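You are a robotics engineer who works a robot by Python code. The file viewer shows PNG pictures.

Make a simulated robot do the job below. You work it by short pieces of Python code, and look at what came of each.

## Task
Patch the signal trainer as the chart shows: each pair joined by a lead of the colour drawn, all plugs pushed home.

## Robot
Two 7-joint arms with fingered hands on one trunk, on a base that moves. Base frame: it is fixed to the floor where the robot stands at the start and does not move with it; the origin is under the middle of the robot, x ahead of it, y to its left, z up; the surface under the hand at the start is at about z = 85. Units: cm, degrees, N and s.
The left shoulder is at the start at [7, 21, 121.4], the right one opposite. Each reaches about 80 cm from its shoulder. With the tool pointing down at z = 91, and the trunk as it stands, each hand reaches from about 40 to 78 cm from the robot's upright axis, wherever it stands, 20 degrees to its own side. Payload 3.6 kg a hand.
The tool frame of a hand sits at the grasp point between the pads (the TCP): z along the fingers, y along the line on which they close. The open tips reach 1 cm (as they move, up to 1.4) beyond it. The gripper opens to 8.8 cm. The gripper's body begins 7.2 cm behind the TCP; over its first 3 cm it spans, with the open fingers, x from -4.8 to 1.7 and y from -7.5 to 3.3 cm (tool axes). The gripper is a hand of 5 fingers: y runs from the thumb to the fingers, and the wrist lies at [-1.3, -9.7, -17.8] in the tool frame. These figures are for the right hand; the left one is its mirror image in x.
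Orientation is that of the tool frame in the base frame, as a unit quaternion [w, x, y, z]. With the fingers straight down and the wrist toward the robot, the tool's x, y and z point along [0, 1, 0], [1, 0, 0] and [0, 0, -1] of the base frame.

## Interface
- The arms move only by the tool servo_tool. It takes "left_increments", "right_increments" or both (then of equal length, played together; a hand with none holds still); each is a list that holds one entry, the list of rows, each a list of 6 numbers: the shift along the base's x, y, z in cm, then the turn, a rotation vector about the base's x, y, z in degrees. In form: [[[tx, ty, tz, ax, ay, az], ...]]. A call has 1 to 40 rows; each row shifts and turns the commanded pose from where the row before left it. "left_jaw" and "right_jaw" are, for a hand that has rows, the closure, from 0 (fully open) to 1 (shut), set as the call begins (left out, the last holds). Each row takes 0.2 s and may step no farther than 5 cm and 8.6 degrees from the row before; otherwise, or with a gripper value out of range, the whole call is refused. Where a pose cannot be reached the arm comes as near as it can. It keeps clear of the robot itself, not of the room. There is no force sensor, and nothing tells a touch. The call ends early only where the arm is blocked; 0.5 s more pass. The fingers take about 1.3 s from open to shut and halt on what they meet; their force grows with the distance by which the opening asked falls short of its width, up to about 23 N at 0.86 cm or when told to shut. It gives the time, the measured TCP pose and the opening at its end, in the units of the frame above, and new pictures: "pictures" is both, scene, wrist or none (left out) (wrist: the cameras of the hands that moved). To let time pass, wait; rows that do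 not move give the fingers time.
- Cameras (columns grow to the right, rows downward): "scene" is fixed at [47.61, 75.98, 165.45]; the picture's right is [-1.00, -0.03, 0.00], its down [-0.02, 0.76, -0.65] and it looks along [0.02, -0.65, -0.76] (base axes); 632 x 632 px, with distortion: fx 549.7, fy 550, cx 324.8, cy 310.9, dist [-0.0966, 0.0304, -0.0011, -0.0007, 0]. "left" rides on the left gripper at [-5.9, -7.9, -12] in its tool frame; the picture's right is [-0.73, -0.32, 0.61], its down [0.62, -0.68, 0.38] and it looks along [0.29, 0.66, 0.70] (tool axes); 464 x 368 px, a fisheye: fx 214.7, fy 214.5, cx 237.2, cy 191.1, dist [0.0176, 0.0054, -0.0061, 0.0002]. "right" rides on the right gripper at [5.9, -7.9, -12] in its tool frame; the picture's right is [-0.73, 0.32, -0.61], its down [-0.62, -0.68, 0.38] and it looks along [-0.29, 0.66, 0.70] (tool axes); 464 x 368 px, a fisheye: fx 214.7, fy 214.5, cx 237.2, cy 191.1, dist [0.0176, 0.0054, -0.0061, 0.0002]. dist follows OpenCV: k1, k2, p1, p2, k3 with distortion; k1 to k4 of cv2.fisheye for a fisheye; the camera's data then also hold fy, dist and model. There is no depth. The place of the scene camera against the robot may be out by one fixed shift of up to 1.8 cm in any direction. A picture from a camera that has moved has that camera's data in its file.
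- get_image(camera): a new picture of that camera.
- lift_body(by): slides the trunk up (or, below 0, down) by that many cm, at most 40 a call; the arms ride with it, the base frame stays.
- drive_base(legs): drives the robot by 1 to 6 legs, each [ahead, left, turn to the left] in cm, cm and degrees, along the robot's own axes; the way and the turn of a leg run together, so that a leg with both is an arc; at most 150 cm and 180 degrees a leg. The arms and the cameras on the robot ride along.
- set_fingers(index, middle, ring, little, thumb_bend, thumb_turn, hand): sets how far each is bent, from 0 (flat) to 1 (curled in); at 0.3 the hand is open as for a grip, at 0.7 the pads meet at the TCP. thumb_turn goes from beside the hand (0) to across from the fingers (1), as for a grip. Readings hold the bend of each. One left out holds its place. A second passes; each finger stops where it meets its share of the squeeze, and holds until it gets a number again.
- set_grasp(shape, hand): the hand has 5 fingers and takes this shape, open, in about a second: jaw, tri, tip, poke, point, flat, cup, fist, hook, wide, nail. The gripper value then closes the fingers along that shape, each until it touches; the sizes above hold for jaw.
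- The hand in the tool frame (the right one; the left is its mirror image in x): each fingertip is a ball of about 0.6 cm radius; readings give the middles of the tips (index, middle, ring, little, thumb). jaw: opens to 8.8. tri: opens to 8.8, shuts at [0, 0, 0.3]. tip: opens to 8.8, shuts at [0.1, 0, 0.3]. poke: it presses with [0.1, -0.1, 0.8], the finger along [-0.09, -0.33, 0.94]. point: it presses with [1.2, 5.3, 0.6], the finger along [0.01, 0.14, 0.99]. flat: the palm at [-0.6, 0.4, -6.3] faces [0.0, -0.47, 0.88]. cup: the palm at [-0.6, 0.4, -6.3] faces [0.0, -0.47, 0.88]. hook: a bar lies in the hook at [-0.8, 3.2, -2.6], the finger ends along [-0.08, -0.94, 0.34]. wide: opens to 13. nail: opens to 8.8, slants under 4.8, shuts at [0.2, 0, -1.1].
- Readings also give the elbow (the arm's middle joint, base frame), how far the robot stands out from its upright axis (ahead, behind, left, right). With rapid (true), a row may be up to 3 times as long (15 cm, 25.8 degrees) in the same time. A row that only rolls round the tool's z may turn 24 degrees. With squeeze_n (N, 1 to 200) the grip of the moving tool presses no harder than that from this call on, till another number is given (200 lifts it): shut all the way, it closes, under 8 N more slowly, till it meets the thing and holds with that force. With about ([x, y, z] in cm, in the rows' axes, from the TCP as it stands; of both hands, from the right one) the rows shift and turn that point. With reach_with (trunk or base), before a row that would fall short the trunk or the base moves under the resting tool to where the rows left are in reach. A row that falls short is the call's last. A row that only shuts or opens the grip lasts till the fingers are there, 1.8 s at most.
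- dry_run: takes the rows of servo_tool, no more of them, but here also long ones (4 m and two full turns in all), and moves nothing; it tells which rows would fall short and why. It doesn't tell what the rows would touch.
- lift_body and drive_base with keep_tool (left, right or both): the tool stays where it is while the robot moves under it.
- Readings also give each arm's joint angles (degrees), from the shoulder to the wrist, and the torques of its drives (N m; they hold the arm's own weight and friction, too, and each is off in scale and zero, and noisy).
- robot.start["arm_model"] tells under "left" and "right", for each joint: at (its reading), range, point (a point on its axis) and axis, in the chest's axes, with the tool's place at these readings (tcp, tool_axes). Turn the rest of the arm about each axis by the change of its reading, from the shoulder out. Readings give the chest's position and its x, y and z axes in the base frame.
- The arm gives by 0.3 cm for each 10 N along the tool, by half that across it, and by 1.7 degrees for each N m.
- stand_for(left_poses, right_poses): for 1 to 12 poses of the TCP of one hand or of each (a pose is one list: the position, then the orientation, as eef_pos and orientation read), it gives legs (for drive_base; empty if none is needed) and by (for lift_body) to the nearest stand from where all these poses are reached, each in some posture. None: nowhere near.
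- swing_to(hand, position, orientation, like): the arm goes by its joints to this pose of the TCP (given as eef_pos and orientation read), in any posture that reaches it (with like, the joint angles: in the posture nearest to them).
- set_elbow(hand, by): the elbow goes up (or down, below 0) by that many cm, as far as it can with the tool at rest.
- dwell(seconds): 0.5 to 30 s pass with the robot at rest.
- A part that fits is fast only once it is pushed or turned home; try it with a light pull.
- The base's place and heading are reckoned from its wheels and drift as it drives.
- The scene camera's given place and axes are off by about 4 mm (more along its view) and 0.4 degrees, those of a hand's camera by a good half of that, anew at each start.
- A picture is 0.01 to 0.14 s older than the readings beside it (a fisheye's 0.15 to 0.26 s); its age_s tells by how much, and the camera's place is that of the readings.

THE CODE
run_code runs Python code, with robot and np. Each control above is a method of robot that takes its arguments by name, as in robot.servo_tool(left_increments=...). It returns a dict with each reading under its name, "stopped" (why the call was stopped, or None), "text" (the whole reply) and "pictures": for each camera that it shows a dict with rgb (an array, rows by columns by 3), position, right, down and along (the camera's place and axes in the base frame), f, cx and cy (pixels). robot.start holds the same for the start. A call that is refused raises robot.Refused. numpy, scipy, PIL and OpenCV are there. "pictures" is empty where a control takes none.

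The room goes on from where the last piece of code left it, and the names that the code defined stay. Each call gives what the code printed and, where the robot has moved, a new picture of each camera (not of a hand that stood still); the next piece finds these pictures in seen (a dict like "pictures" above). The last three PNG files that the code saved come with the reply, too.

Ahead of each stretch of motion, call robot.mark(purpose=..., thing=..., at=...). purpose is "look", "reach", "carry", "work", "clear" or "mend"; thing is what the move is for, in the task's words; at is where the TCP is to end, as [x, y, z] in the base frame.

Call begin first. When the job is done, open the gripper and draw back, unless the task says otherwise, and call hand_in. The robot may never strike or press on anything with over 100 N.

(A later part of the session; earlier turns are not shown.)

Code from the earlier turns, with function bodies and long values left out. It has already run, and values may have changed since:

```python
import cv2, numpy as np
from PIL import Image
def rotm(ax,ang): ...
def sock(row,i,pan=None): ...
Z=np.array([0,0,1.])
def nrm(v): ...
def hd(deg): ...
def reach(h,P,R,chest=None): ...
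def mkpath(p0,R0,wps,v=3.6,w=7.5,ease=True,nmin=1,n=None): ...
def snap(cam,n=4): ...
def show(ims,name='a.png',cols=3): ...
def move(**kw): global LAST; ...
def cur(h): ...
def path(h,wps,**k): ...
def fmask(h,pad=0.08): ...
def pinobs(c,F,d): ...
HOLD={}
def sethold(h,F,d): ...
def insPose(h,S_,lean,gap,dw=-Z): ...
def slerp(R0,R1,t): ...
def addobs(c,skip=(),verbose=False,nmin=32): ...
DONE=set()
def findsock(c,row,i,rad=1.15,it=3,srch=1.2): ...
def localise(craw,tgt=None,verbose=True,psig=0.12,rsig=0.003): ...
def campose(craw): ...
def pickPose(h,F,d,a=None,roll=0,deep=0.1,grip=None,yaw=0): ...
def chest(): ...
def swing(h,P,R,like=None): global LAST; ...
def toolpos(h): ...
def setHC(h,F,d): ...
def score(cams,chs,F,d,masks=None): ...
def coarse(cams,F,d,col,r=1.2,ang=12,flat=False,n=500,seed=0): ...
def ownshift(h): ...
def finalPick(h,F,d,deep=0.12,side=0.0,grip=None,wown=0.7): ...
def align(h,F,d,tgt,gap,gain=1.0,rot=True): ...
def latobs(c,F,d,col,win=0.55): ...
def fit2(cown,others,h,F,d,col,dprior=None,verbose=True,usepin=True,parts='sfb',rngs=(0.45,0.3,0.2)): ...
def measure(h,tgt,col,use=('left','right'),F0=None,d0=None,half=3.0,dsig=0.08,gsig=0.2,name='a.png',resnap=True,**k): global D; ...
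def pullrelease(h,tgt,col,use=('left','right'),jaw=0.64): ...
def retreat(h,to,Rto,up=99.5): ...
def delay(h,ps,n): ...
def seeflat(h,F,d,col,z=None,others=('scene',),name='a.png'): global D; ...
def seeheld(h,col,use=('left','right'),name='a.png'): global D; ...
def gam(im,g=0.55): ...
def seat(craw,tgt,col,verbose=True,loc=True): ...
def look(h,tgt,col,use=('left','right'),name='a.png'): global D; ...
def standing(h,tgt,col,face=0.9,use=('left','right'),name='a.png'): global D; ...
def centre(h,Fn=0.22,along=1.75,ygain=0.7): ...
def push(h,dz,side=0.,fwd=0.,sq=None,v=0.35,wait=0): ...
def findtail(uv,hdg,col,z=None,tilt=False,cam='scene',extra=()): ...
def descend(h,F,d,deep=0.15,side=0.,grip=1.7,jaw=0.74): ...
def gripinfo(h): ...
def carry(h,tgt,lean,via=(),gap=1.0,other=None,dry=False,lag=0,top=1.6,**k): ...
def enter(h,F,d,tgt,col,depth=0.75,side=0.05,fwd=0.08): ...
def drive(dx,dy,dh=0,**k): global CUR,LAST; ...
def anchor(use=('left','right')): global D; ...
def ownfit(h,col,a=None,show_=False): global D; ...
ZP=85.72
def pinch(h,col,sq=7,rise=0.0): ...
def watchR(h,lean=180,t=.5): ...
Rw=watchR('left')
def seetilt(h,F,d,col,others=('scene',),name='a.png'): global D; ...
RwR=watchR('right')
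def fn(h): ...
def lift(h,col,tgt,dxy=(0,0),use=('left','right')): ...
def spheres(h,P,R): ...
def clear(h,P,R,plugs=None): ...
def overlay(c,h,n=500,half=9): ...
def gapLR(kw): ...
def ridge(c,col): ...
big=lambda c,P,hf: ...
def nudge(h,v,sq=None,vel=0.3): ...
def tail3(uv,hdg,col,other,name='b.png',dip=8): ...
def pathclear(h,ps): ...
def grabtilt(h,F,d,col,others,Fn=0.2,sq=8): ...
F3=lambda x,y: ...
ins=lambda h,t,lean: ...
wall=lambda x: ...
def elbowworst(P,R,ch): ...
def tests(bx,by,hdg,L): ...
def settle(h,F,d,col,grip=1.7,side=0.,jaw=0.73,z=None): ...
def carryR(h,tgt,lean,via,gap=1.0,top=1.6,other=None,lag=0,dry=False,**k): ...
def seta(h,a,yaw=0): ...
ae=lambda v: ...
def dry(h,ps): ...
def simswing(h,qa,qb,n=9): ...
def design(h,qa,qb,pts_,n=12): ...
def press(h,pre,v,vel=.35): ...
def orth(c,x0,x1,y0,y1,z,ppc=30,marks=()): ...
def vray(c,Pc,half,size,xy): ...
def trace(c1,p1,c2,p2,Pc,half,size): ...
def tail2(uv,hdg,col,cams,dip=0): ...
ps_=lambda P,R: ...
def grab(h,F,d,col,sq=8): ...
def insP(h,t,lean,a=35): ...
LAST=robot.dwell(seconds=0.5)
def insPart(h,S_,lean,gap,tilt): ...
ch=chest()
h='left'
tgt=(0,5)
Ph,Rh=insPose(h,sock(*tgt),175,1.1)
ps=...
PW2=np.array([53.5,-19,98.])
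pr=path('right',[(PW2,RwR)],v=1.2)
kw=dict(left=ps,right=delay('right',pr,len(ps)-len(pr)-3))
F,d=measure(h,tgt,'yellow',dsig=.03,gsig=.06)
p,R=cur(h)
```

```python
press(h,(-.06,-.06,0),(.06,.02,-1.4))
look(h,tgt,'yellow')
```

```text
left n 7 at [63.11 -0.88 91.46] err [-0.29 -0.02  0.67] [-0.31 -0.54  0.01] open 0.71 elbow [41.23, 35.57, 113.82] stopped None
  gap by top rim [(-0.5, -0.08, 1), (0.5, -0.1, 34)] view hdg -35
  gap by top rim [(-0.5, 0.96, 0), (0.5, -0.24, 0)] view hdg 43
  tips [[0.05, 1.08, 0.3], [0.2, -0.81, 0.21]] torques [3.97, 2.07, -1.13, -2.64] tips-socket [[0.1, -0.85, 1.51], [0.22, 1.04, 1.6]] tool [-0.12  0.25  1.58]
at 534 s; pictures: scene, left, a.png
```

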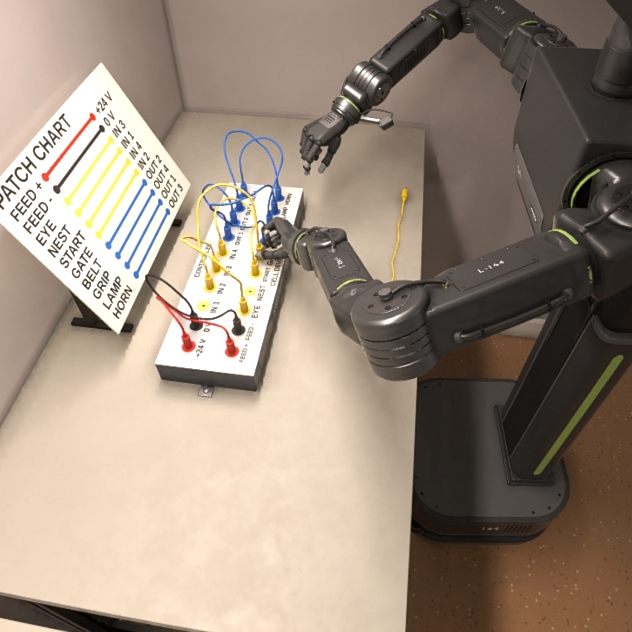

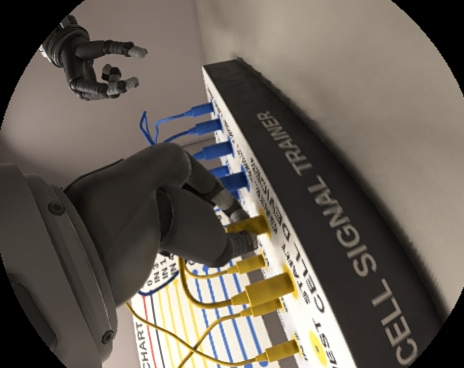

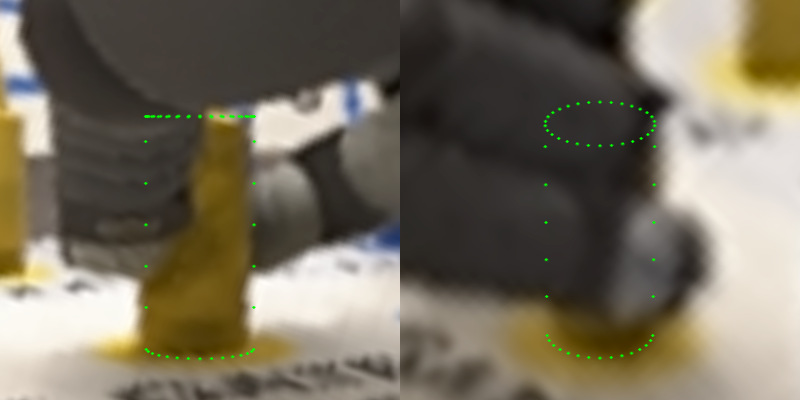

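```python
pullrelease(h,tgt,'yellow',jaw=.70)
```

```text
left n 4 at [63.08 -0.97 91.71] err [-0.17 -0.1  -0.03] [ 0.11 -0.04 -0.04] open 0.75 elbow [41.31, 35.19, 114.49] stopped None
 pull torques [9.34, 1.86, 4.67, 0.12]
left n 1 at [63.08 -0.95 91.73] err [-0.17 -0.08 -0.01] [ 0.11 -0.14 -0.04] open 2.46 elbow [41.31, 35.19, 114.49] stopped None
  gap by top rim [(-0.5, 0.1, 47), (0.5, -0.04, 38)] view hdg -35
  gap by top rim [(-0.5, 1.02, 0), (0.5, -0.16, 0)] view hdg 43
  tips [[-0.03, 1.89, 0.47], [0.02, -2.02, 0.36]] torques [9.5, -0.29, 5.39, 1.31] tips-socket [[0.23, -1.65, 1.53], [0.4, 2.26, 1.48]] tool [-0.03  0.27  1.74]
at 537 s; pictures: scene, left, a.png
```

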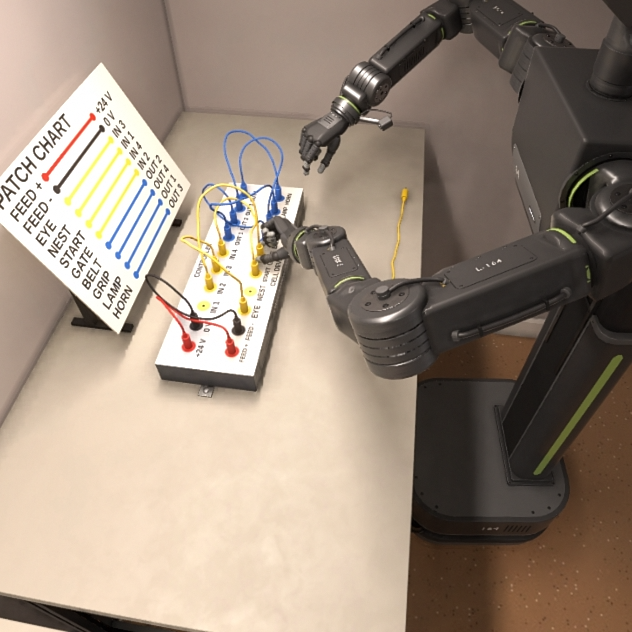

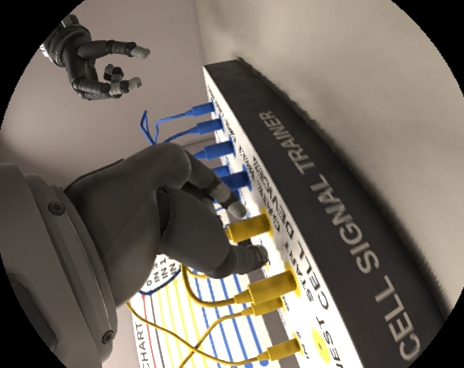

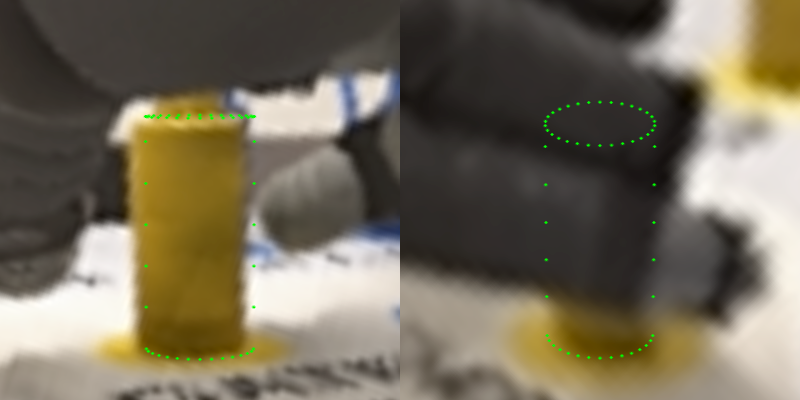

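```python
p,R=cur(h)
robot.mark(purpose="work",thing="light pull on the yellow plug in GATE",at=(p+[0,0,.6]).tolist())
q=p+[0,-.05,0]
move(left=[(q,R)],left_jaw=1.0,squeeze_n=6); print(LAST['left_joint torques'][:4])
move(left=mkpath(q,R,[(q+[0,0,.6],R)],v=.4)); print(LAST['left_joint torques'][:4])
look(h,tgt,'yellow')
```

```text
left n 1 at [63.14 -0.94 91.67] err [-0.11 -0.02 -0.07] [-0.04 -0.03  0.  ] open 0.79 elbow [41.14, 35.49, 114.1] stopped None
[9.44, 1.81, 4.91, 0.23]
left n 3 at [63.13 -0.84 92.1 ] err [-0.12  0.08 -0.24] [-0.04 -0.03  0.  ] open 0.81 elbow [41.32, 35.39, 115.06] stopped None
[11.9, 1.05, 7.35, 1.62]
  gap by top rim [(-0.5, 0.24, 0), (0.5, 0.02, 71)] view hdg -35
  gap by top rim [(-0.5, -0.24, 0), (0.5, 1.4, 7)] view hdg 43
  tips [[-0.08, 1.17, 0.43], [-0.15, -0.98, 0.18]] torques [11.9, 1.05, 7.35, 1.62] tips-socket [[0.22, -1.02, 1.77], [0.1, 1.14, 1.77]] tool [-0.02  0.18  2.03]
at 540 s; pictures: scene, left, a.png
```

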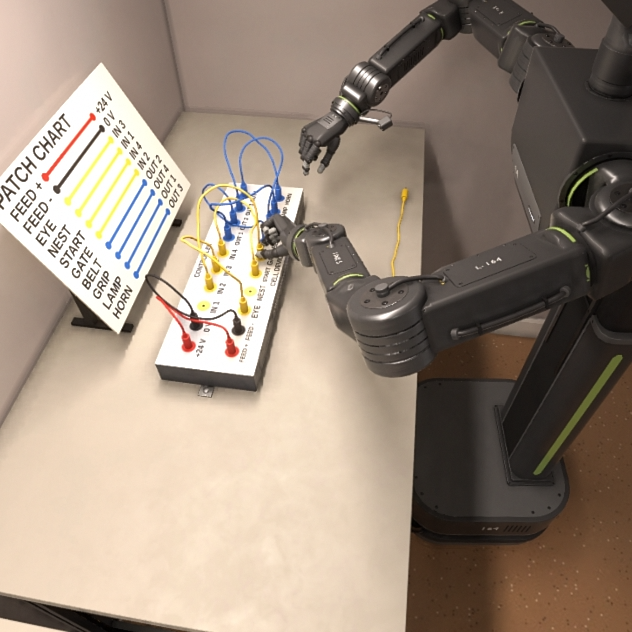

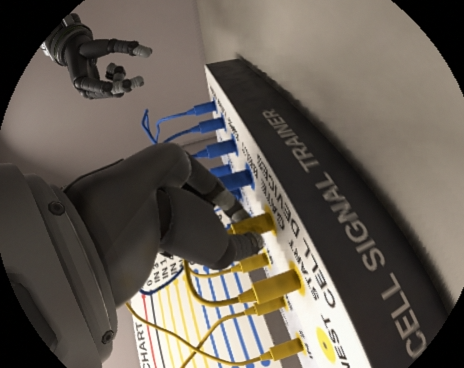

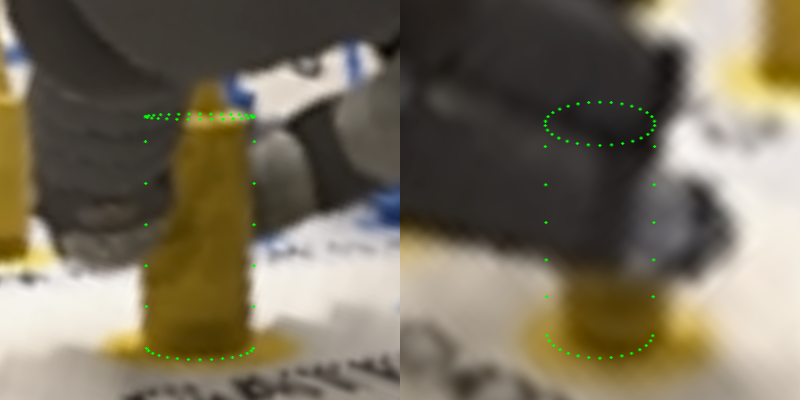

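```python
p,R=cur(h)
robot.mark(purpose="clear",thing="yellow plug in GATE",at=p.tolist())
move(left=[(p,R)],left_jaw=.70); DONE.add((0,5))
FAa=np.array([39.44,12.0,ZP]); dA=hd(81)
ch=chest()
for a in(36,38):
    P,Rp=pickPose('right',FAa,dA,a=a); print(P,reach('right',P,Rp,ch),clear('right',P,Rp))
PWL=np.array([57.3,25.5,98.5])
pl=path('left',[(p+[-2.6,.2,1.8],R),(np.array([55.5,2,97.5]),slerp(R,Rw,.15)),(np.array([54,14,100.]),slerp(R,Rw,.6)),(PWL,Rw)])
pr_,Rr=cur('right')
pr=path('right',[(np.array([46,-8,97.]),slerp(Rr,Rp,.4)),(P+[.5,-2,6],Rp),(P+[0,0,1.4],Rp)])
print(len(pl),len(pr))
for dl in(5,7,9):
    kw=dict(left=pl,right=delay('right',pr,dl)); print(dl,gapLR(kw))
move(dry=True,**kw); pathclear('left',pl[:5]); print(min(elbowworst(*x,ch) for x in pr))
show([seat(snap('left',4),tgt,'yellow')[1]])
```

```text
left n 1 at [63.05 -0.81 92.35] err [-0.2   0.11  0.01] [ 0.16 -0.14  0.11] open 2.74 elbow [41.28, 35.46, 115.03] stopped None
[39.2  10.08 85.83] (array([ -7.47,  14.84, -50.64, 127.63, -16.55, -65.74,  75.27]), np.float64(0.00013202969300680955)) panel 16.53 pI | table 0.46 pL tips -0.11 -0.11 | plug 20.85 pI-(0, 4)
[39.19 10.07 85.82] (array([ -8.5 ,  15.41, -49.73, 127.6 , -15.83, -62.93,  75.81]), np.float64(0.0001417699293184254)) panel 16.54 pI | table 0.29 pL tips -0.11 -0.11 | plug 20.85 pI-(0, 4)
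12 12
5 12.6
7 12.6
9 12.6
dry: 21 rows; right hand would fall short: row 15, 16 (row 15: joint 4 at its end (1 is at the shoulder); short by 3.7 cm and 7.0 degrees; another posture of the arm reaches the last pose; with reach_with the robot looks for a place from which the rows are in reach)
left fingertips at the last pose, as now bent (base frame): [[58.2, 23.8, 98.8], [56.1, 26.7, 102.2], [56.6, 27.9, 102.8], [57.0, 28.8, 103.4], [55.7, 26.5, 97.6]]
right fingertips at the last pose, as now bent (base frame): [[40.9, 9.9, 86.9], [38.1, 7.1, 89.9], [37.6, 5.7, 89.6], [37.3, 4.6, 89.3], [37.0, 10.6, 86.9]]
[62.  -0.9 93.2] panel 2.33 tT | table 7.87 cam tips 7.45 7.30 | plug 0.85 tI-(0, 5)
[59.3 -0.4 95. ] panel 4.02 tT | table 9.00 tI tips 9.22 8.99 | plug 2.87 tI-(0, 5)
[56.3  1.  96.8] panel 6.21 tT | table 9.00 tI tips 11.14 10.74 | plug 6.08 tI-(0, 5)
[55.2  3.  98. ] panel 7.76 tT | table 9.00 tI tips 12.35 11.75 | plug 7.80 tI-(0, 5)
[54.6  5.7 98.8] panel 8.92 tT | table 9.00 tI tips 13.31 12.51 | plug 8.85 tI-(0, 4)
3.3532910119478156
  gap by top rim [(-0.5, 0.0, 27), (0.5, -0.02, 70)] view hdg -35
at 541 s; pictures: scene, left, a.png
```

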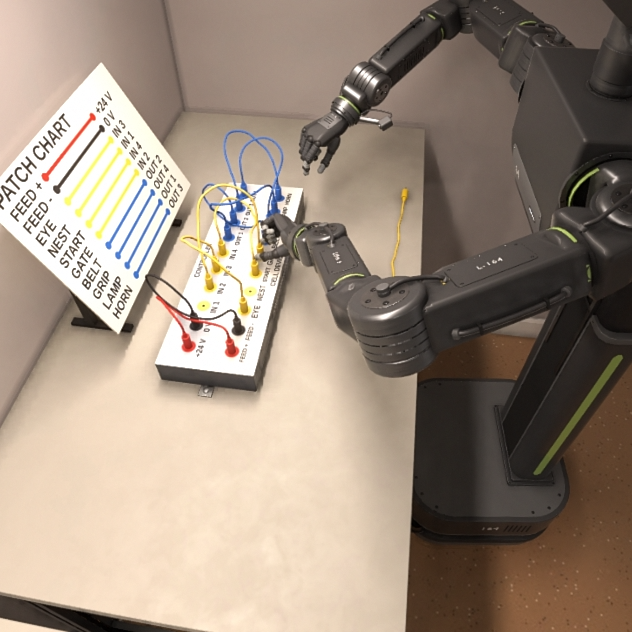

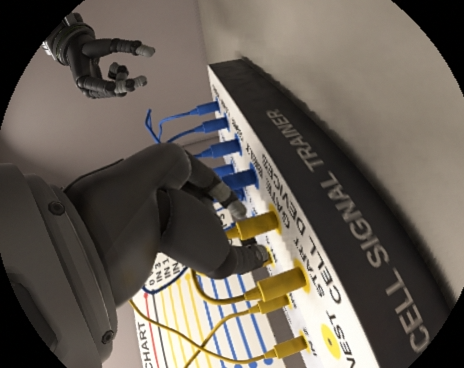

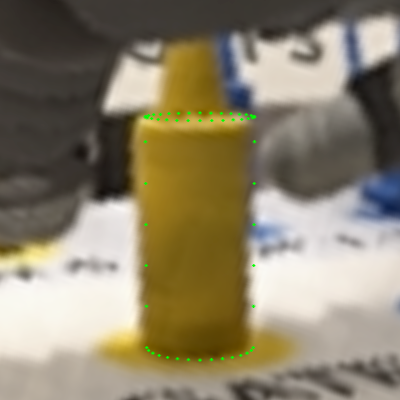

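```python
P,Rp=pickPose('right',FAa,dA,a=38)
for via in ([(50,-6,95,.35),(43.5,6,91,.85)],[(51,-6,95,.3),(45,6,90.5,.8)],[(51,-5,94,.3),(45,7,89.5,.7)]):
    pr=path('right',[(np.array(v[:3],float),slerp(Rr,Rp,v[3])) for v in via]+[(P+[.8,0,2.6],Rp),(P+[0,0,1.4],Rp)])
    kw=dict(left=pl,right=delay('right',pr,6)); print(via,len(pr),dry('right',pr),gapLR(kw))
print(LAST['right_joint angles'])
# the carry that follows
for A_ in([41,27,93.],[43,27,95.],[42,29,92.]):
    ps=mkpath(P+[0,0,1.4],Rp,[(P+[.5,3,4.5],Rp),(np.array(A_),Rp)]); print(A_,dry('right',pr+ps),gapLR(dict(right=ps,left=[pl[-1]])))
```

```text
[(50, -6, 95, 0.35), (43.5, 6, 91, 0.85)] 12 OK 12.6
[(51, -6, 95, 0.3), (45, 6, 90.5, 0.8)] 12 OK 12.6
[(51, -5, 94, 0.3), (45, 7, 89.5, 0.7)] 13 OK 12.6
[100.6, 79.8, -122.2, 122.8, 67.2, -14.5, 8.2]
[41, 27, 93.0] right row 19, 20 (row 19: the arm would meet the robot's body; short by 2.3 cm and 0.0 degrees 7.2
[43, 27, 95.0] right row 18, 19, 20 (row 18: the arm would meet the robot's body; short by 2.1 cm and 0.0 degrees 5.2
[42, 29, 92.0] right row 20, 21 (row 20: the arm would meet the robot's body; short by 2.5 cm and 0.0 degrees 6.7
at 541 s; pictures: scene
```

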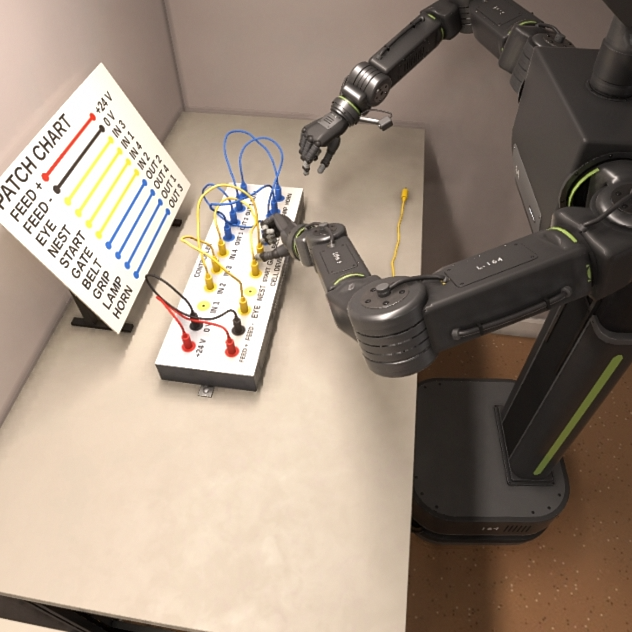

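```python
via=[(50,-6,95,.35),(43.5,6,91,.85)]
pr=path('right',[(np.array(v[:3],float),slerp(Rr,Rp,v[3])) for v in via]+[(P+[.8,0,2.6],Rp),(P+[0,0,1.4],Rp)])
for A_,yw in(([41,27,93.],0),([39,27,93.],10),([40,29,92.],10)):
    R2=rotm(Z,np.radians(yw))@Rp
    ps=mkpath(P+[0,0,1.4],Rp,[(P+[.5,3,4.5],Rp),(np.array(A_),R2)]); print(A_,gapLR(dict(right=ps,left=[pl[-1]])))
    move(dry=True,left=pl,right=delay('right',pr,6)+ps)
```

```text
[41, 27, 93.0] 7.2
dry: 25 rows; right hand would fall short: row 24, 25 (row 24: the arm would meet the robot's body; short by 2.3 cm and 0.0 degrees; another posture of the arm reaches the last pose; with reach_with the robot looks for a place from which the rows are in reach)
left fingertips at the last pose, as now bent (base frame): [[58.2, 23.8, 98.8], [56.1, 26.7, 102.2], [56.6, 27.9, 102.8], [57.0, 28.8, 103.4], [55.7, 26.5, 97.6]]
right fingertips at the last pose, as now bent (base frame): [[42.9, 26.9, 92.7], [40.1, 24.1, 95.7], [39.5, 22.6, 95.3], [39.2, 21.5, 95.1], [38.9, 27.5, 92.7]]
[39, 27, 93.0] 7.7
dry: 25 rows; every row is in reach
[40, 29, 92.0] 7.1
dry: 26 rows; every row is in reach
at 541 s; pictures: scene
```

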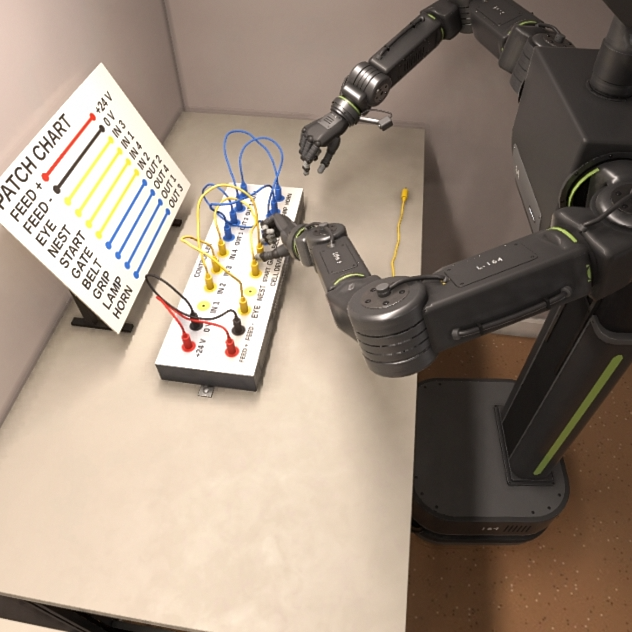

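```python
PWL=np.array([59,31,100.])
pl=path('left',[(p+[-2.6,.2,1.8],R),(np.array([55.5,2,97.5]),slerp(R,Rw,.15)),(np.array([54,15,100.]),slerp(R,Rw,.6)),(PWL,Rw)])
kw=dict(left=pl,right=delay('right',pr,6)); print(gapLR(kw))
if move(dry=True,**kw):
    robot.mark(purpose="reach",thing="plug of the last yellow lead",at=(P+[0,0,1.4]).tolist())
    move(**kw,right_jaw=.68)
    h='right'; F,d=seeflat(h,FAa,dA,'yellow'); print(LAST['right_joint angles'])
```

```text
12.6
dry: 18 rows; every row is in reach
left n 18 at [ 58.8   31.08 100.01] err [-0.2   0.08  0.01] [-0.01 -0.27  0.04] open 2.74 elbow [23.39, 54.71, 122.73] stopped None
right n 18 at [39.06 10.37 87.02] err [-0.13  0.3  -0.2 ] [0.18 0.   0.19] open 2.74 elbow [29.66, -29.66, 99.81] stopped None
F [39.53 12.1  85.72] d [0.158, 0.987, -0.0] hdg 80.9 {} n [26] med px [0.18] sd [0.02 0.02 0.  ] [0.92 0.17]
  ownshift [ 0.11  0.11 -0.06] yaw off 0.3
[39.1, 30.0, -94.3, 130.0, -11.0, -77.0, 124.2]
at 546 s; pictures: scene, right, left, a.png
```

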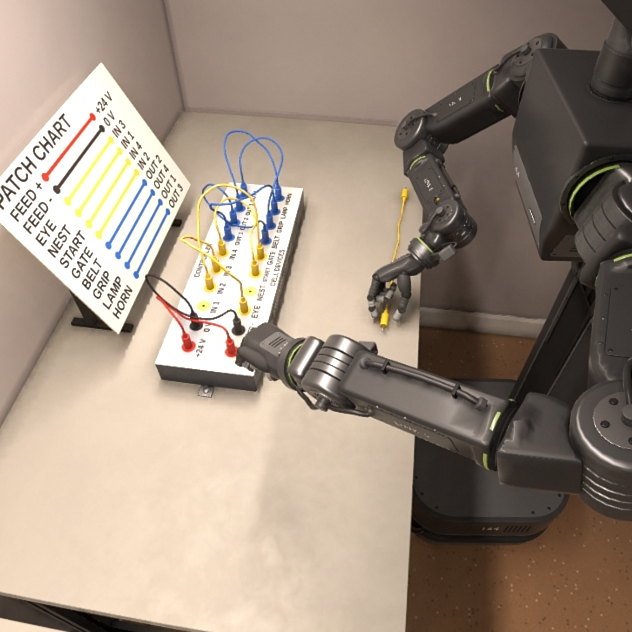

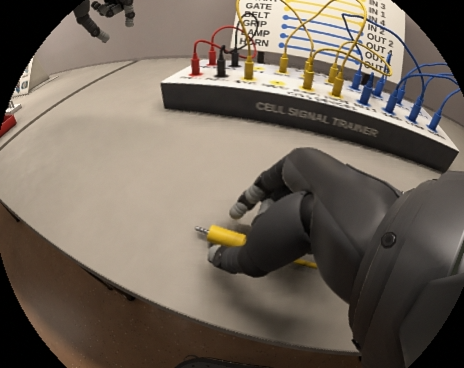

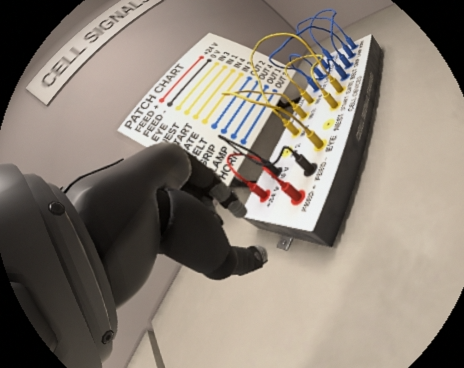

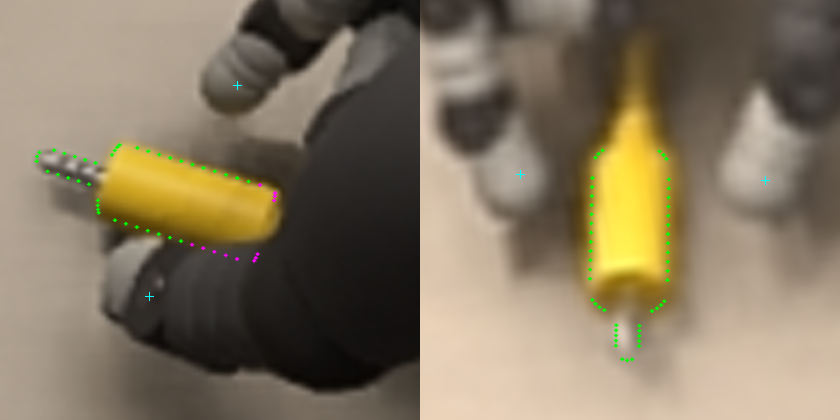

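```python
F,d=grab('right',F,d,'yellow')
```

```text
settle 0 to go [ 0.15 -0.27 -0.95] rem 0.95
right n 4 at [39.36 10.1  86.23] err [ 0.02  0.3  -0.05] [0.18 0.   0.19] open 2.46 elbow [29.56, -29.79, 99.86] stopped None
  settle 1 to go [-0.17  0.05 -0.2 ] rem 0.20
right n 1 at [39.35  9.8  86.  ] err [ 0.17 -0.05  0.01] [ 0.25 -0.08  0.17] open 2.46 elbow [29.17, -29.86, 99.69] stopped None
  settle 2 to go [-0.09  0.06  0.07] rem -0.07
  grip: tips [[0.06, 1.78, 0.43], [0.11, -1.76, 0.18]] along 1.69 F.n 0.23 a 38.2 yaw -0.5 opening 2.46
[85.7  85.93]
right n 1 at [39.34  9.77 86.05] err [ 0.16 -0.08  0.06] [ 0.25 -0.08  0.17] open 0.41 elbow [29.17, -29.86, 99.69] stopped None
  grip: tips [[0.13, 1.02, 0.5], [0.09, -1.21, 0.27]] along 1.65 F.n 0.13 a 38.2 yaw -0.4 opening 0.41
at 549 s; pictures: scene, right, a.png
```

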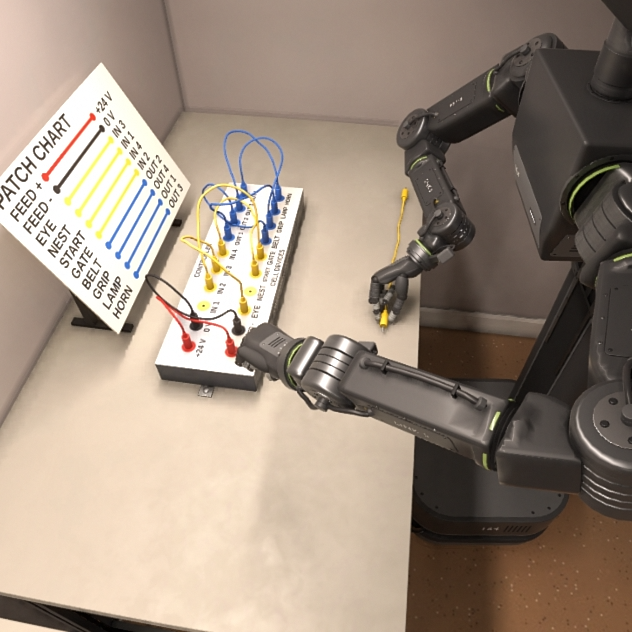

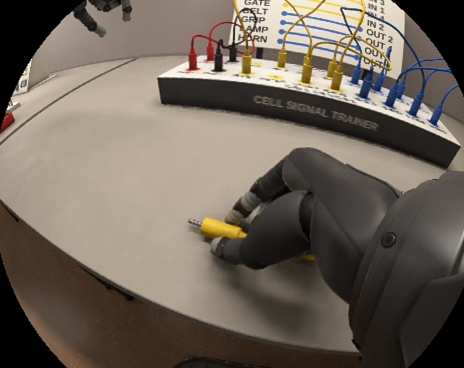

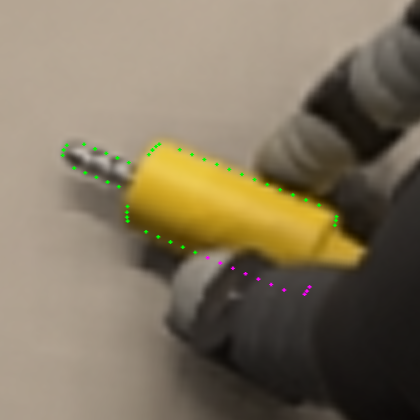

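```python
tgt=(1,2); p,R=cur(h)
R1=rotm(Z,np.radians(3))@R
ps=path(h,[(p+[0,0,1.2],R),(p+[1.2,2.5,3.5],R1)],v=0.9); print(dry(h,ps))
robot.mark(purpose="carry",thing="yellow plug to IN 1",at=(sock(*tgt)+[0,0,4]).tolist())
move(right=ps); F,d=seeheld(h,'yellow',('right','scene')); print(LAST['right_joint angles'])
```

```text
OK
right n 7 at [40.43 12.5  89.39] err [ 0.05  0.15 -0.1 ] [-0.12  0.2  -0.08] open 0.84 elbow [31.68, -27.43, 100.41] stopped None
  F [40.56 14.39 88.82] cam-tool [1.38 0.01 1.6 ] [0.773, 0.005, 0.635]
  grip: tips [[0.08, 0.9, 0.43], [0.09, -1.19, 0.28]] along 1.80 F.n 0.36 a 39.4 yaw 0.3 opening 0.84
[42.7, 26.4, -91.5, 129.5, -4.1, -77.9, 120.4]
at 551 s; pictures: scene, right, a.png
```

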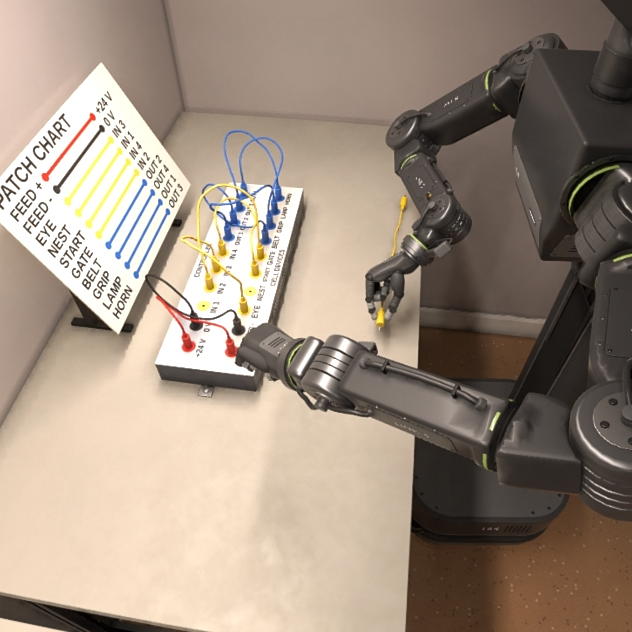

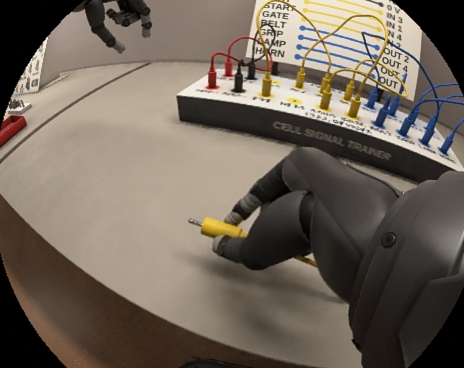

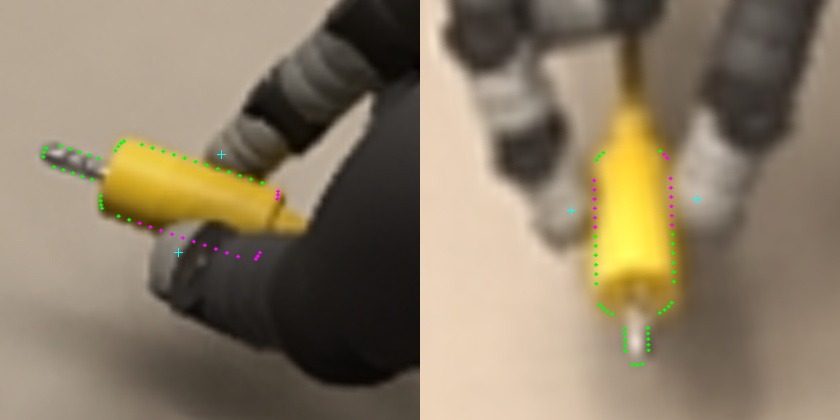

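```python
seta(h,34); F,d=ownfit(h,'yellow',a=34); print(HOLD[h])
S_=sock(*tgt)
for lean in(184,188,192):
    for tl in (0,4):
        Ph,Rh=insPart(h,S_,lean,1.0,tl); print(lean,tl,Ph,clear(h,Ph-[0,0,2.4],Rh),'|',clear(h,Ph-[0,0,2.4],Rh,[(0,2)]).split('|')[-1])
p,R=cur(h); Ph,Rh=insPose(h,S_,188,1.0)
R2=rotm(Z,np.radians(8))@rotm(nrm(np.cross(hd(85),Z)),np.radians(8))@R
for A_ in([41,28,93.5],[42,29,94.],[43,30,94.]):
    ps=path(h,[(np.array(A_),R2),(np.array([47.5,21,98.]),slerp(R2,Rh,.35)),(np.array([53,11.5,98.5]),slerp(R2,Rh,.8)),(np.array([57.5,9,97.8]),Rh)],v=3.0)
    print(A_,len(ps),dry(h,ps),gapLR(dict(right=ps,left=[cur('left')])))
```

```text
grip: tips [[0.08, 0.9, 0.43], [0.09, -1.19, 0.28]] along 1.68 F.n 0.12 a 34.1 yaw -1.9 opening 0.84
(array([ 1.31, -0.23,  1.21]), array([ 0.83, -0.03,  0.56]))
184 0 [72.02 12.05 94.24] panel 0.94 tT | table 6.51 pI tips 6.03 5.91 | plug 0.26 iT-(1, 3) |  plug 0.53 pa2-(0, 2)
184 4 [72.24 12.06 94.25] panel 0.94 tT | table 6.64 pI tips 6.02 5.91 | plug 0.12 iT-(1, 3) |  plug 1.10 pa2-(0, 2)
188 0 [72.01 12.03 94.24] panel 0.94 tT | table 6.51 pI tips 6.03 5.91 | plug 0.05 iT-(1, 3) |  plug 0.74 pa2-(0, 2)
188 4 [72.23 12.06 94.25] panel 0.94 tT | table 6.64 pI tips 6.02 5.91 | plug -0.05 iT-(1, 3) |  plug 1.27 pa2-(0, 2)
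192 0 [72.   12.01 94.24] panel 0.94 tT | table 6.51 pI tips 6.03 5.91 | plug -0.14 iT-(1, 3) |  plug 0.81 mI-(0, 2)
192 4 [72.22 12.06 94.25] panel 0.94 tT | table 6.64 pI tips 6.02 5.91 | plug -0.19 iT-(1, 3) |  plug 1.29 mI-(0, 2)
[41, 28, 93.5] 25 OK 9.6
[42, 29, 94.0] 25 OK 8.8
[43, 30, 94.0] 25 OK 8.3
at 551 s; pictures: scene
```

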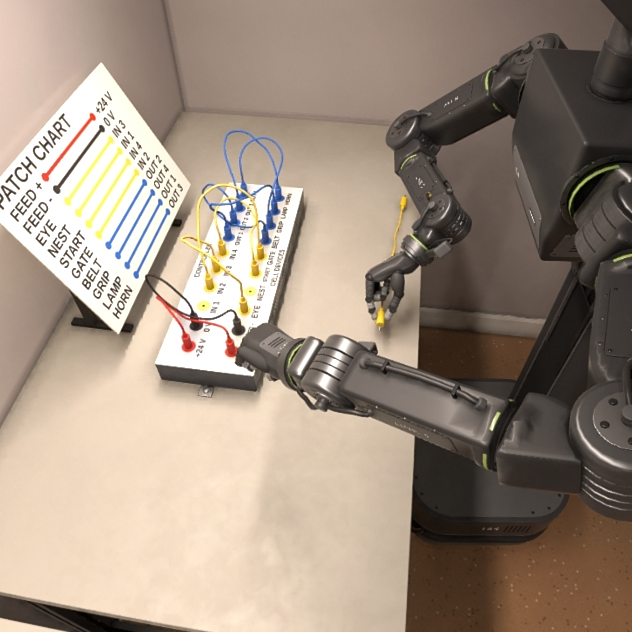

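```python
Ph,Rh=insPose(h,S_,185,1.0)
ps=path(h,[(np.array([42,28.5,94.]),R2),(np.array([47.5,21,98.]),slerp(R2,Rh,.35)),(np.array([53,11.5,98.5]),slerp(R2,Rh,.8)),(np.array([57.5,9,97.8]),Rh)],v=3.0)
PWL=np.array([57.3,25.5,98.5]); pl=path('left',[(PWL,Rw)],v=1.6)
kw=dict(right=ps,left=delay('left',pl,len(ps)-len(pl))); print(gapLR(kw))
if move(dry=True,**kw):
    move(**kw); print(LAST['right_joint angles'])
    F,d=seeheld(h,'yellow',('right','left'))
    S=snap('scene'); Image.fromarray(np.clip(S['rgb'][100:400,150:450],0,255).astype(np.uint8)).resize((1050,1050),Image.LANCZOS).save('b.png')
    Image.fromarray(np.clip(snap('left')['rgb'],0,255).astype(np.uint8)).resize((1160,920),Image.LANCZOS).save('c.png')
```

```text
9.1
dry: 25 rows; every row is in reach
left n 25 at [57.06 25.73 98.55] err [-0.24  0.23  0.05] [ 0.04 -0.11  0.14] open 2.74 elbow [25.04, 53.98, 121.81] stopped None
right n 25 at [57.56  9.29 97.69] err [ 0.06  0.29 -0.11] [-0.16  0.48  0.17] open 0.68 elbow [41.08, -27.2, 123.09] stopped None
[96.1, 24.9, -122.2, 115.6, -2.2, -39.1, 39.1]
  F [58.02  9.39 95.72] cam-tool [ 1.38 -0.    1.5 ] [0.816, 0.029, 0.577]
  grip: tips [[0.08, 0.9, 0.43], [0.11, -1.27, 0.28]] along 1.71 F.n 0.42 a 35.3 yaw 1.6 opening 0.68
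at 557 s; pictures: scene, right, left, a.png, b.png, c.png
```

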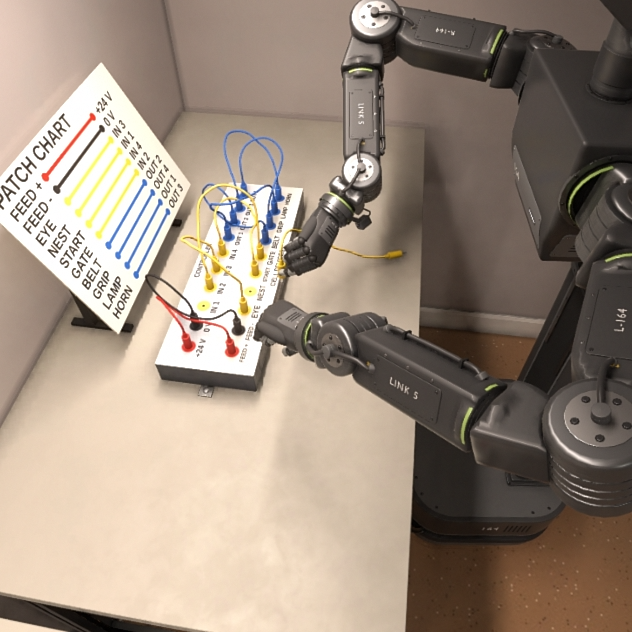

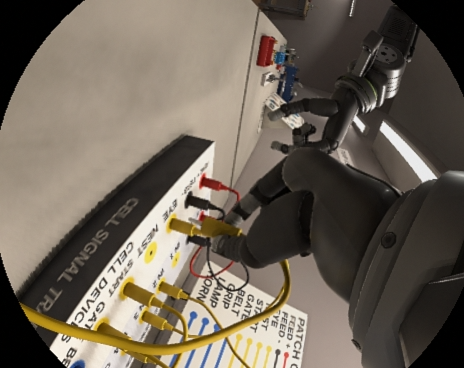

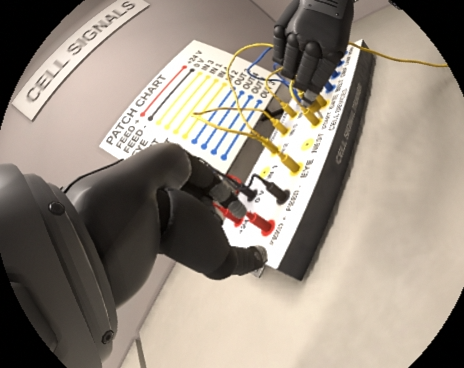

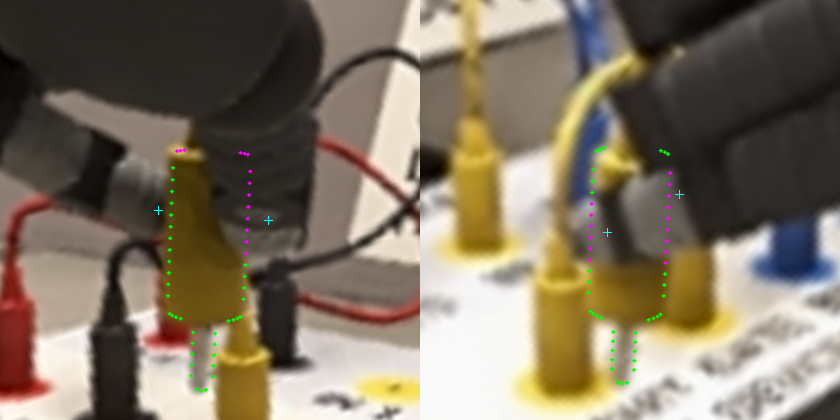

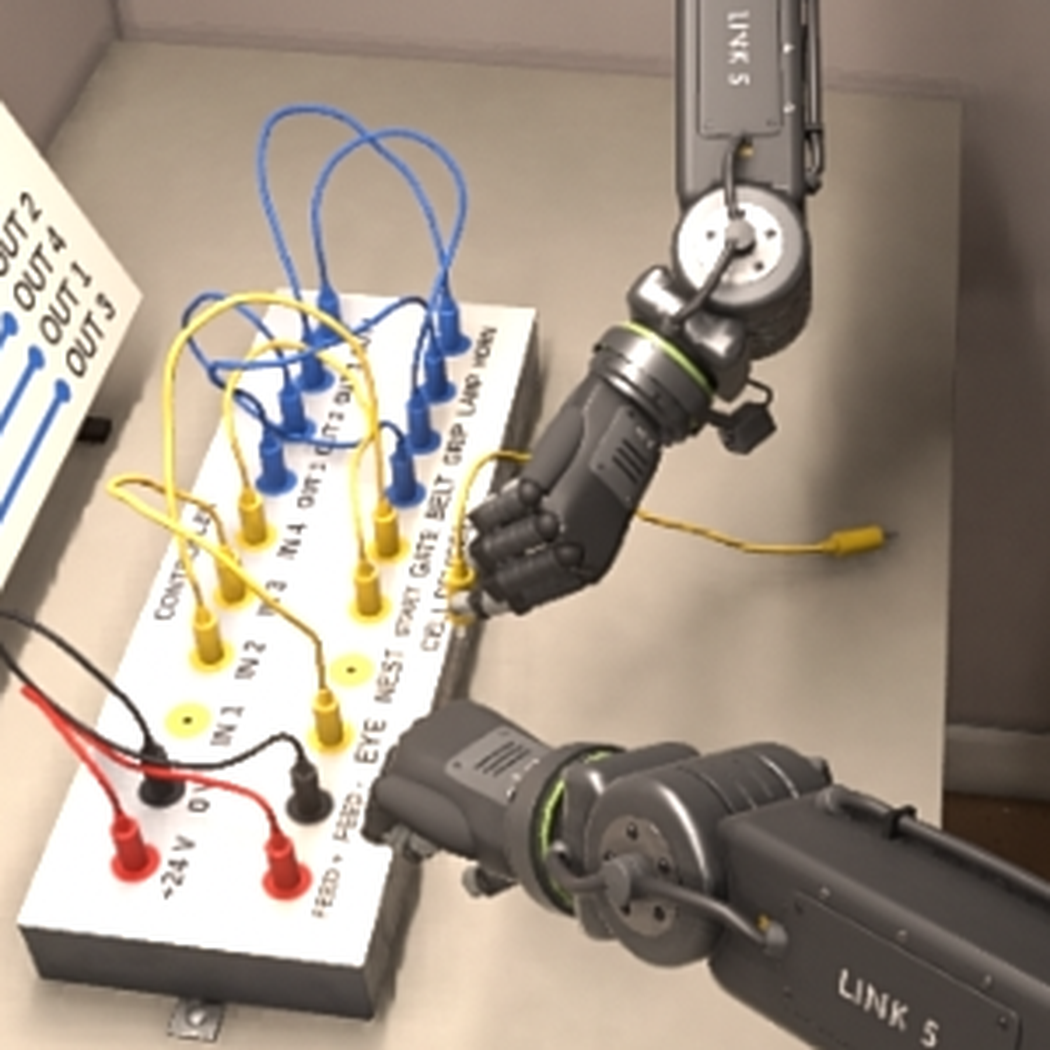

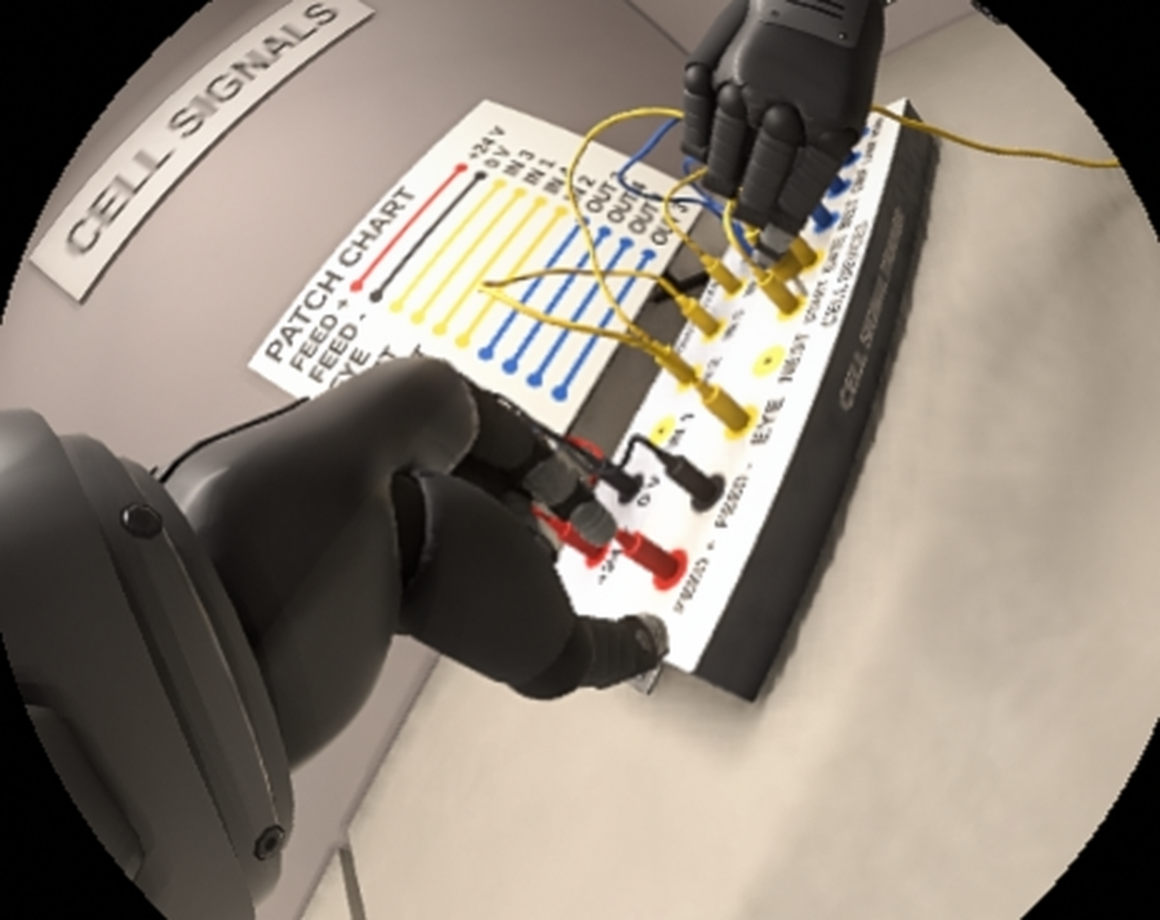

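```python
p,R=cur(h); Ph,Rh=insPart(h,S_,185,1.1,-1)
ps=path(h,[(np.array([64,9.3,97.3]),slerp(R,Rh,.6)),(np.array([68.3,10.6,96.3]),Rh),(Ph+[-.8,-.2,.9],Rh),(Ph,Rh)],v=2.0)
pathclear(h,ps)
if move(dry=True,right=ps):
    move(right=ps); F,d=measure(h,tgt,'yellow')
    S=snap('scene'); Image.fromarray(np.clip(S['rgb'][100:400,150:450],0,255).astype(np.uint8)).resize((1050,1050),Image.LANCZOS).save('b.png')
```

```text
[58.3  9.  97.8] panel 6.93 tT | table 9.00 tI tips 11.97 11.87 | plug 6.01 tT-(0, 4)
[60.   9.  97.7] panel 6.84 tT | table 9.00 tI tips 11.87 11.81 | plug 4.97 tT-(0, 4)
[61.8  9.1 97.6] panel 6.70 tT | table 9.00 tI tips 11.69 11.67 | plug 3.73 tI-(0, 2)
[63.6  9.3 97.4] panel 6.51 tI | table 9.00 tI tips 11.48 11.49 | plug 2.75 tI-(0, 2)
[65.3  9.5 97.1] panel 6.22 tI | table 9.00 tI tips 11.19 11.24 | plug 2.28 tI-(0, 2)
[67.  10.1 96.7] panel 5.78 tI | table 9.00 tI tips 10.75 10.84 | plug 1.97 pI-(0, 2)
[68.6 10.7 96.2] panel 5.31 tI | table 9.00 tI tips 10.28 10.40 | plug 2.07 pI-(0, 2)
[70.3 11.4 95.8] panel 4.86 tI | table 9.00 tI tips 9.83 9.95 | plug 1.93 tT-(1, 3)
[71.4 11.8 95.1] panel 4.22 tI | table 9.00 tI tips 9.19 9.31 | plug 1.68 iT-(1, 3)
[71.8 11.9 94.5] panel 3.64 tI | table 9.00 tI tips 8.61 8.73 | plug 1.07 iT-(1, 3)
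dry: 10 rows; every row is in reach
right n 10 at [71.86 12.16 94.71] err [0.07 0.27 0.17] [-0.11  0.09 -0.19] open 0.45 elbow [42.81, -19.61, 120.28] stopped None
  own n 27 med 0.16 sd [0.02 0.01 0.02] [0.87 1.15]
    right p0.7:-0.03 p0.8:-0.05 p1.0:+0.01 p1.1:+0.01 p1.3:+0.01
    left b-0.7:-0.03 b-0.5:-0.00 b-0.3:-0.00 b-0.1:+0.05 p0.6:+0.06 p0.8:+0.01 p0.9:-0.01 p1.1:-0.02 p1.2:-0.01
  cam-tool [ 1.25 -0.11  1.52] [0.728, -0.014, 0.685] | TIP-SOCKET [0.35 0.13 1.29] face 2.68 tilt [ 8.94 -1.89]
  grip: tips [[0.04, 1.04, 0.43], [-0.01, -1.17, 0.27]] along 1.71 F.n 0.25 a 43.2 yaw -0.8 opening 0.45
at 560 s; pictures: scene, right, a.png, b.png
```

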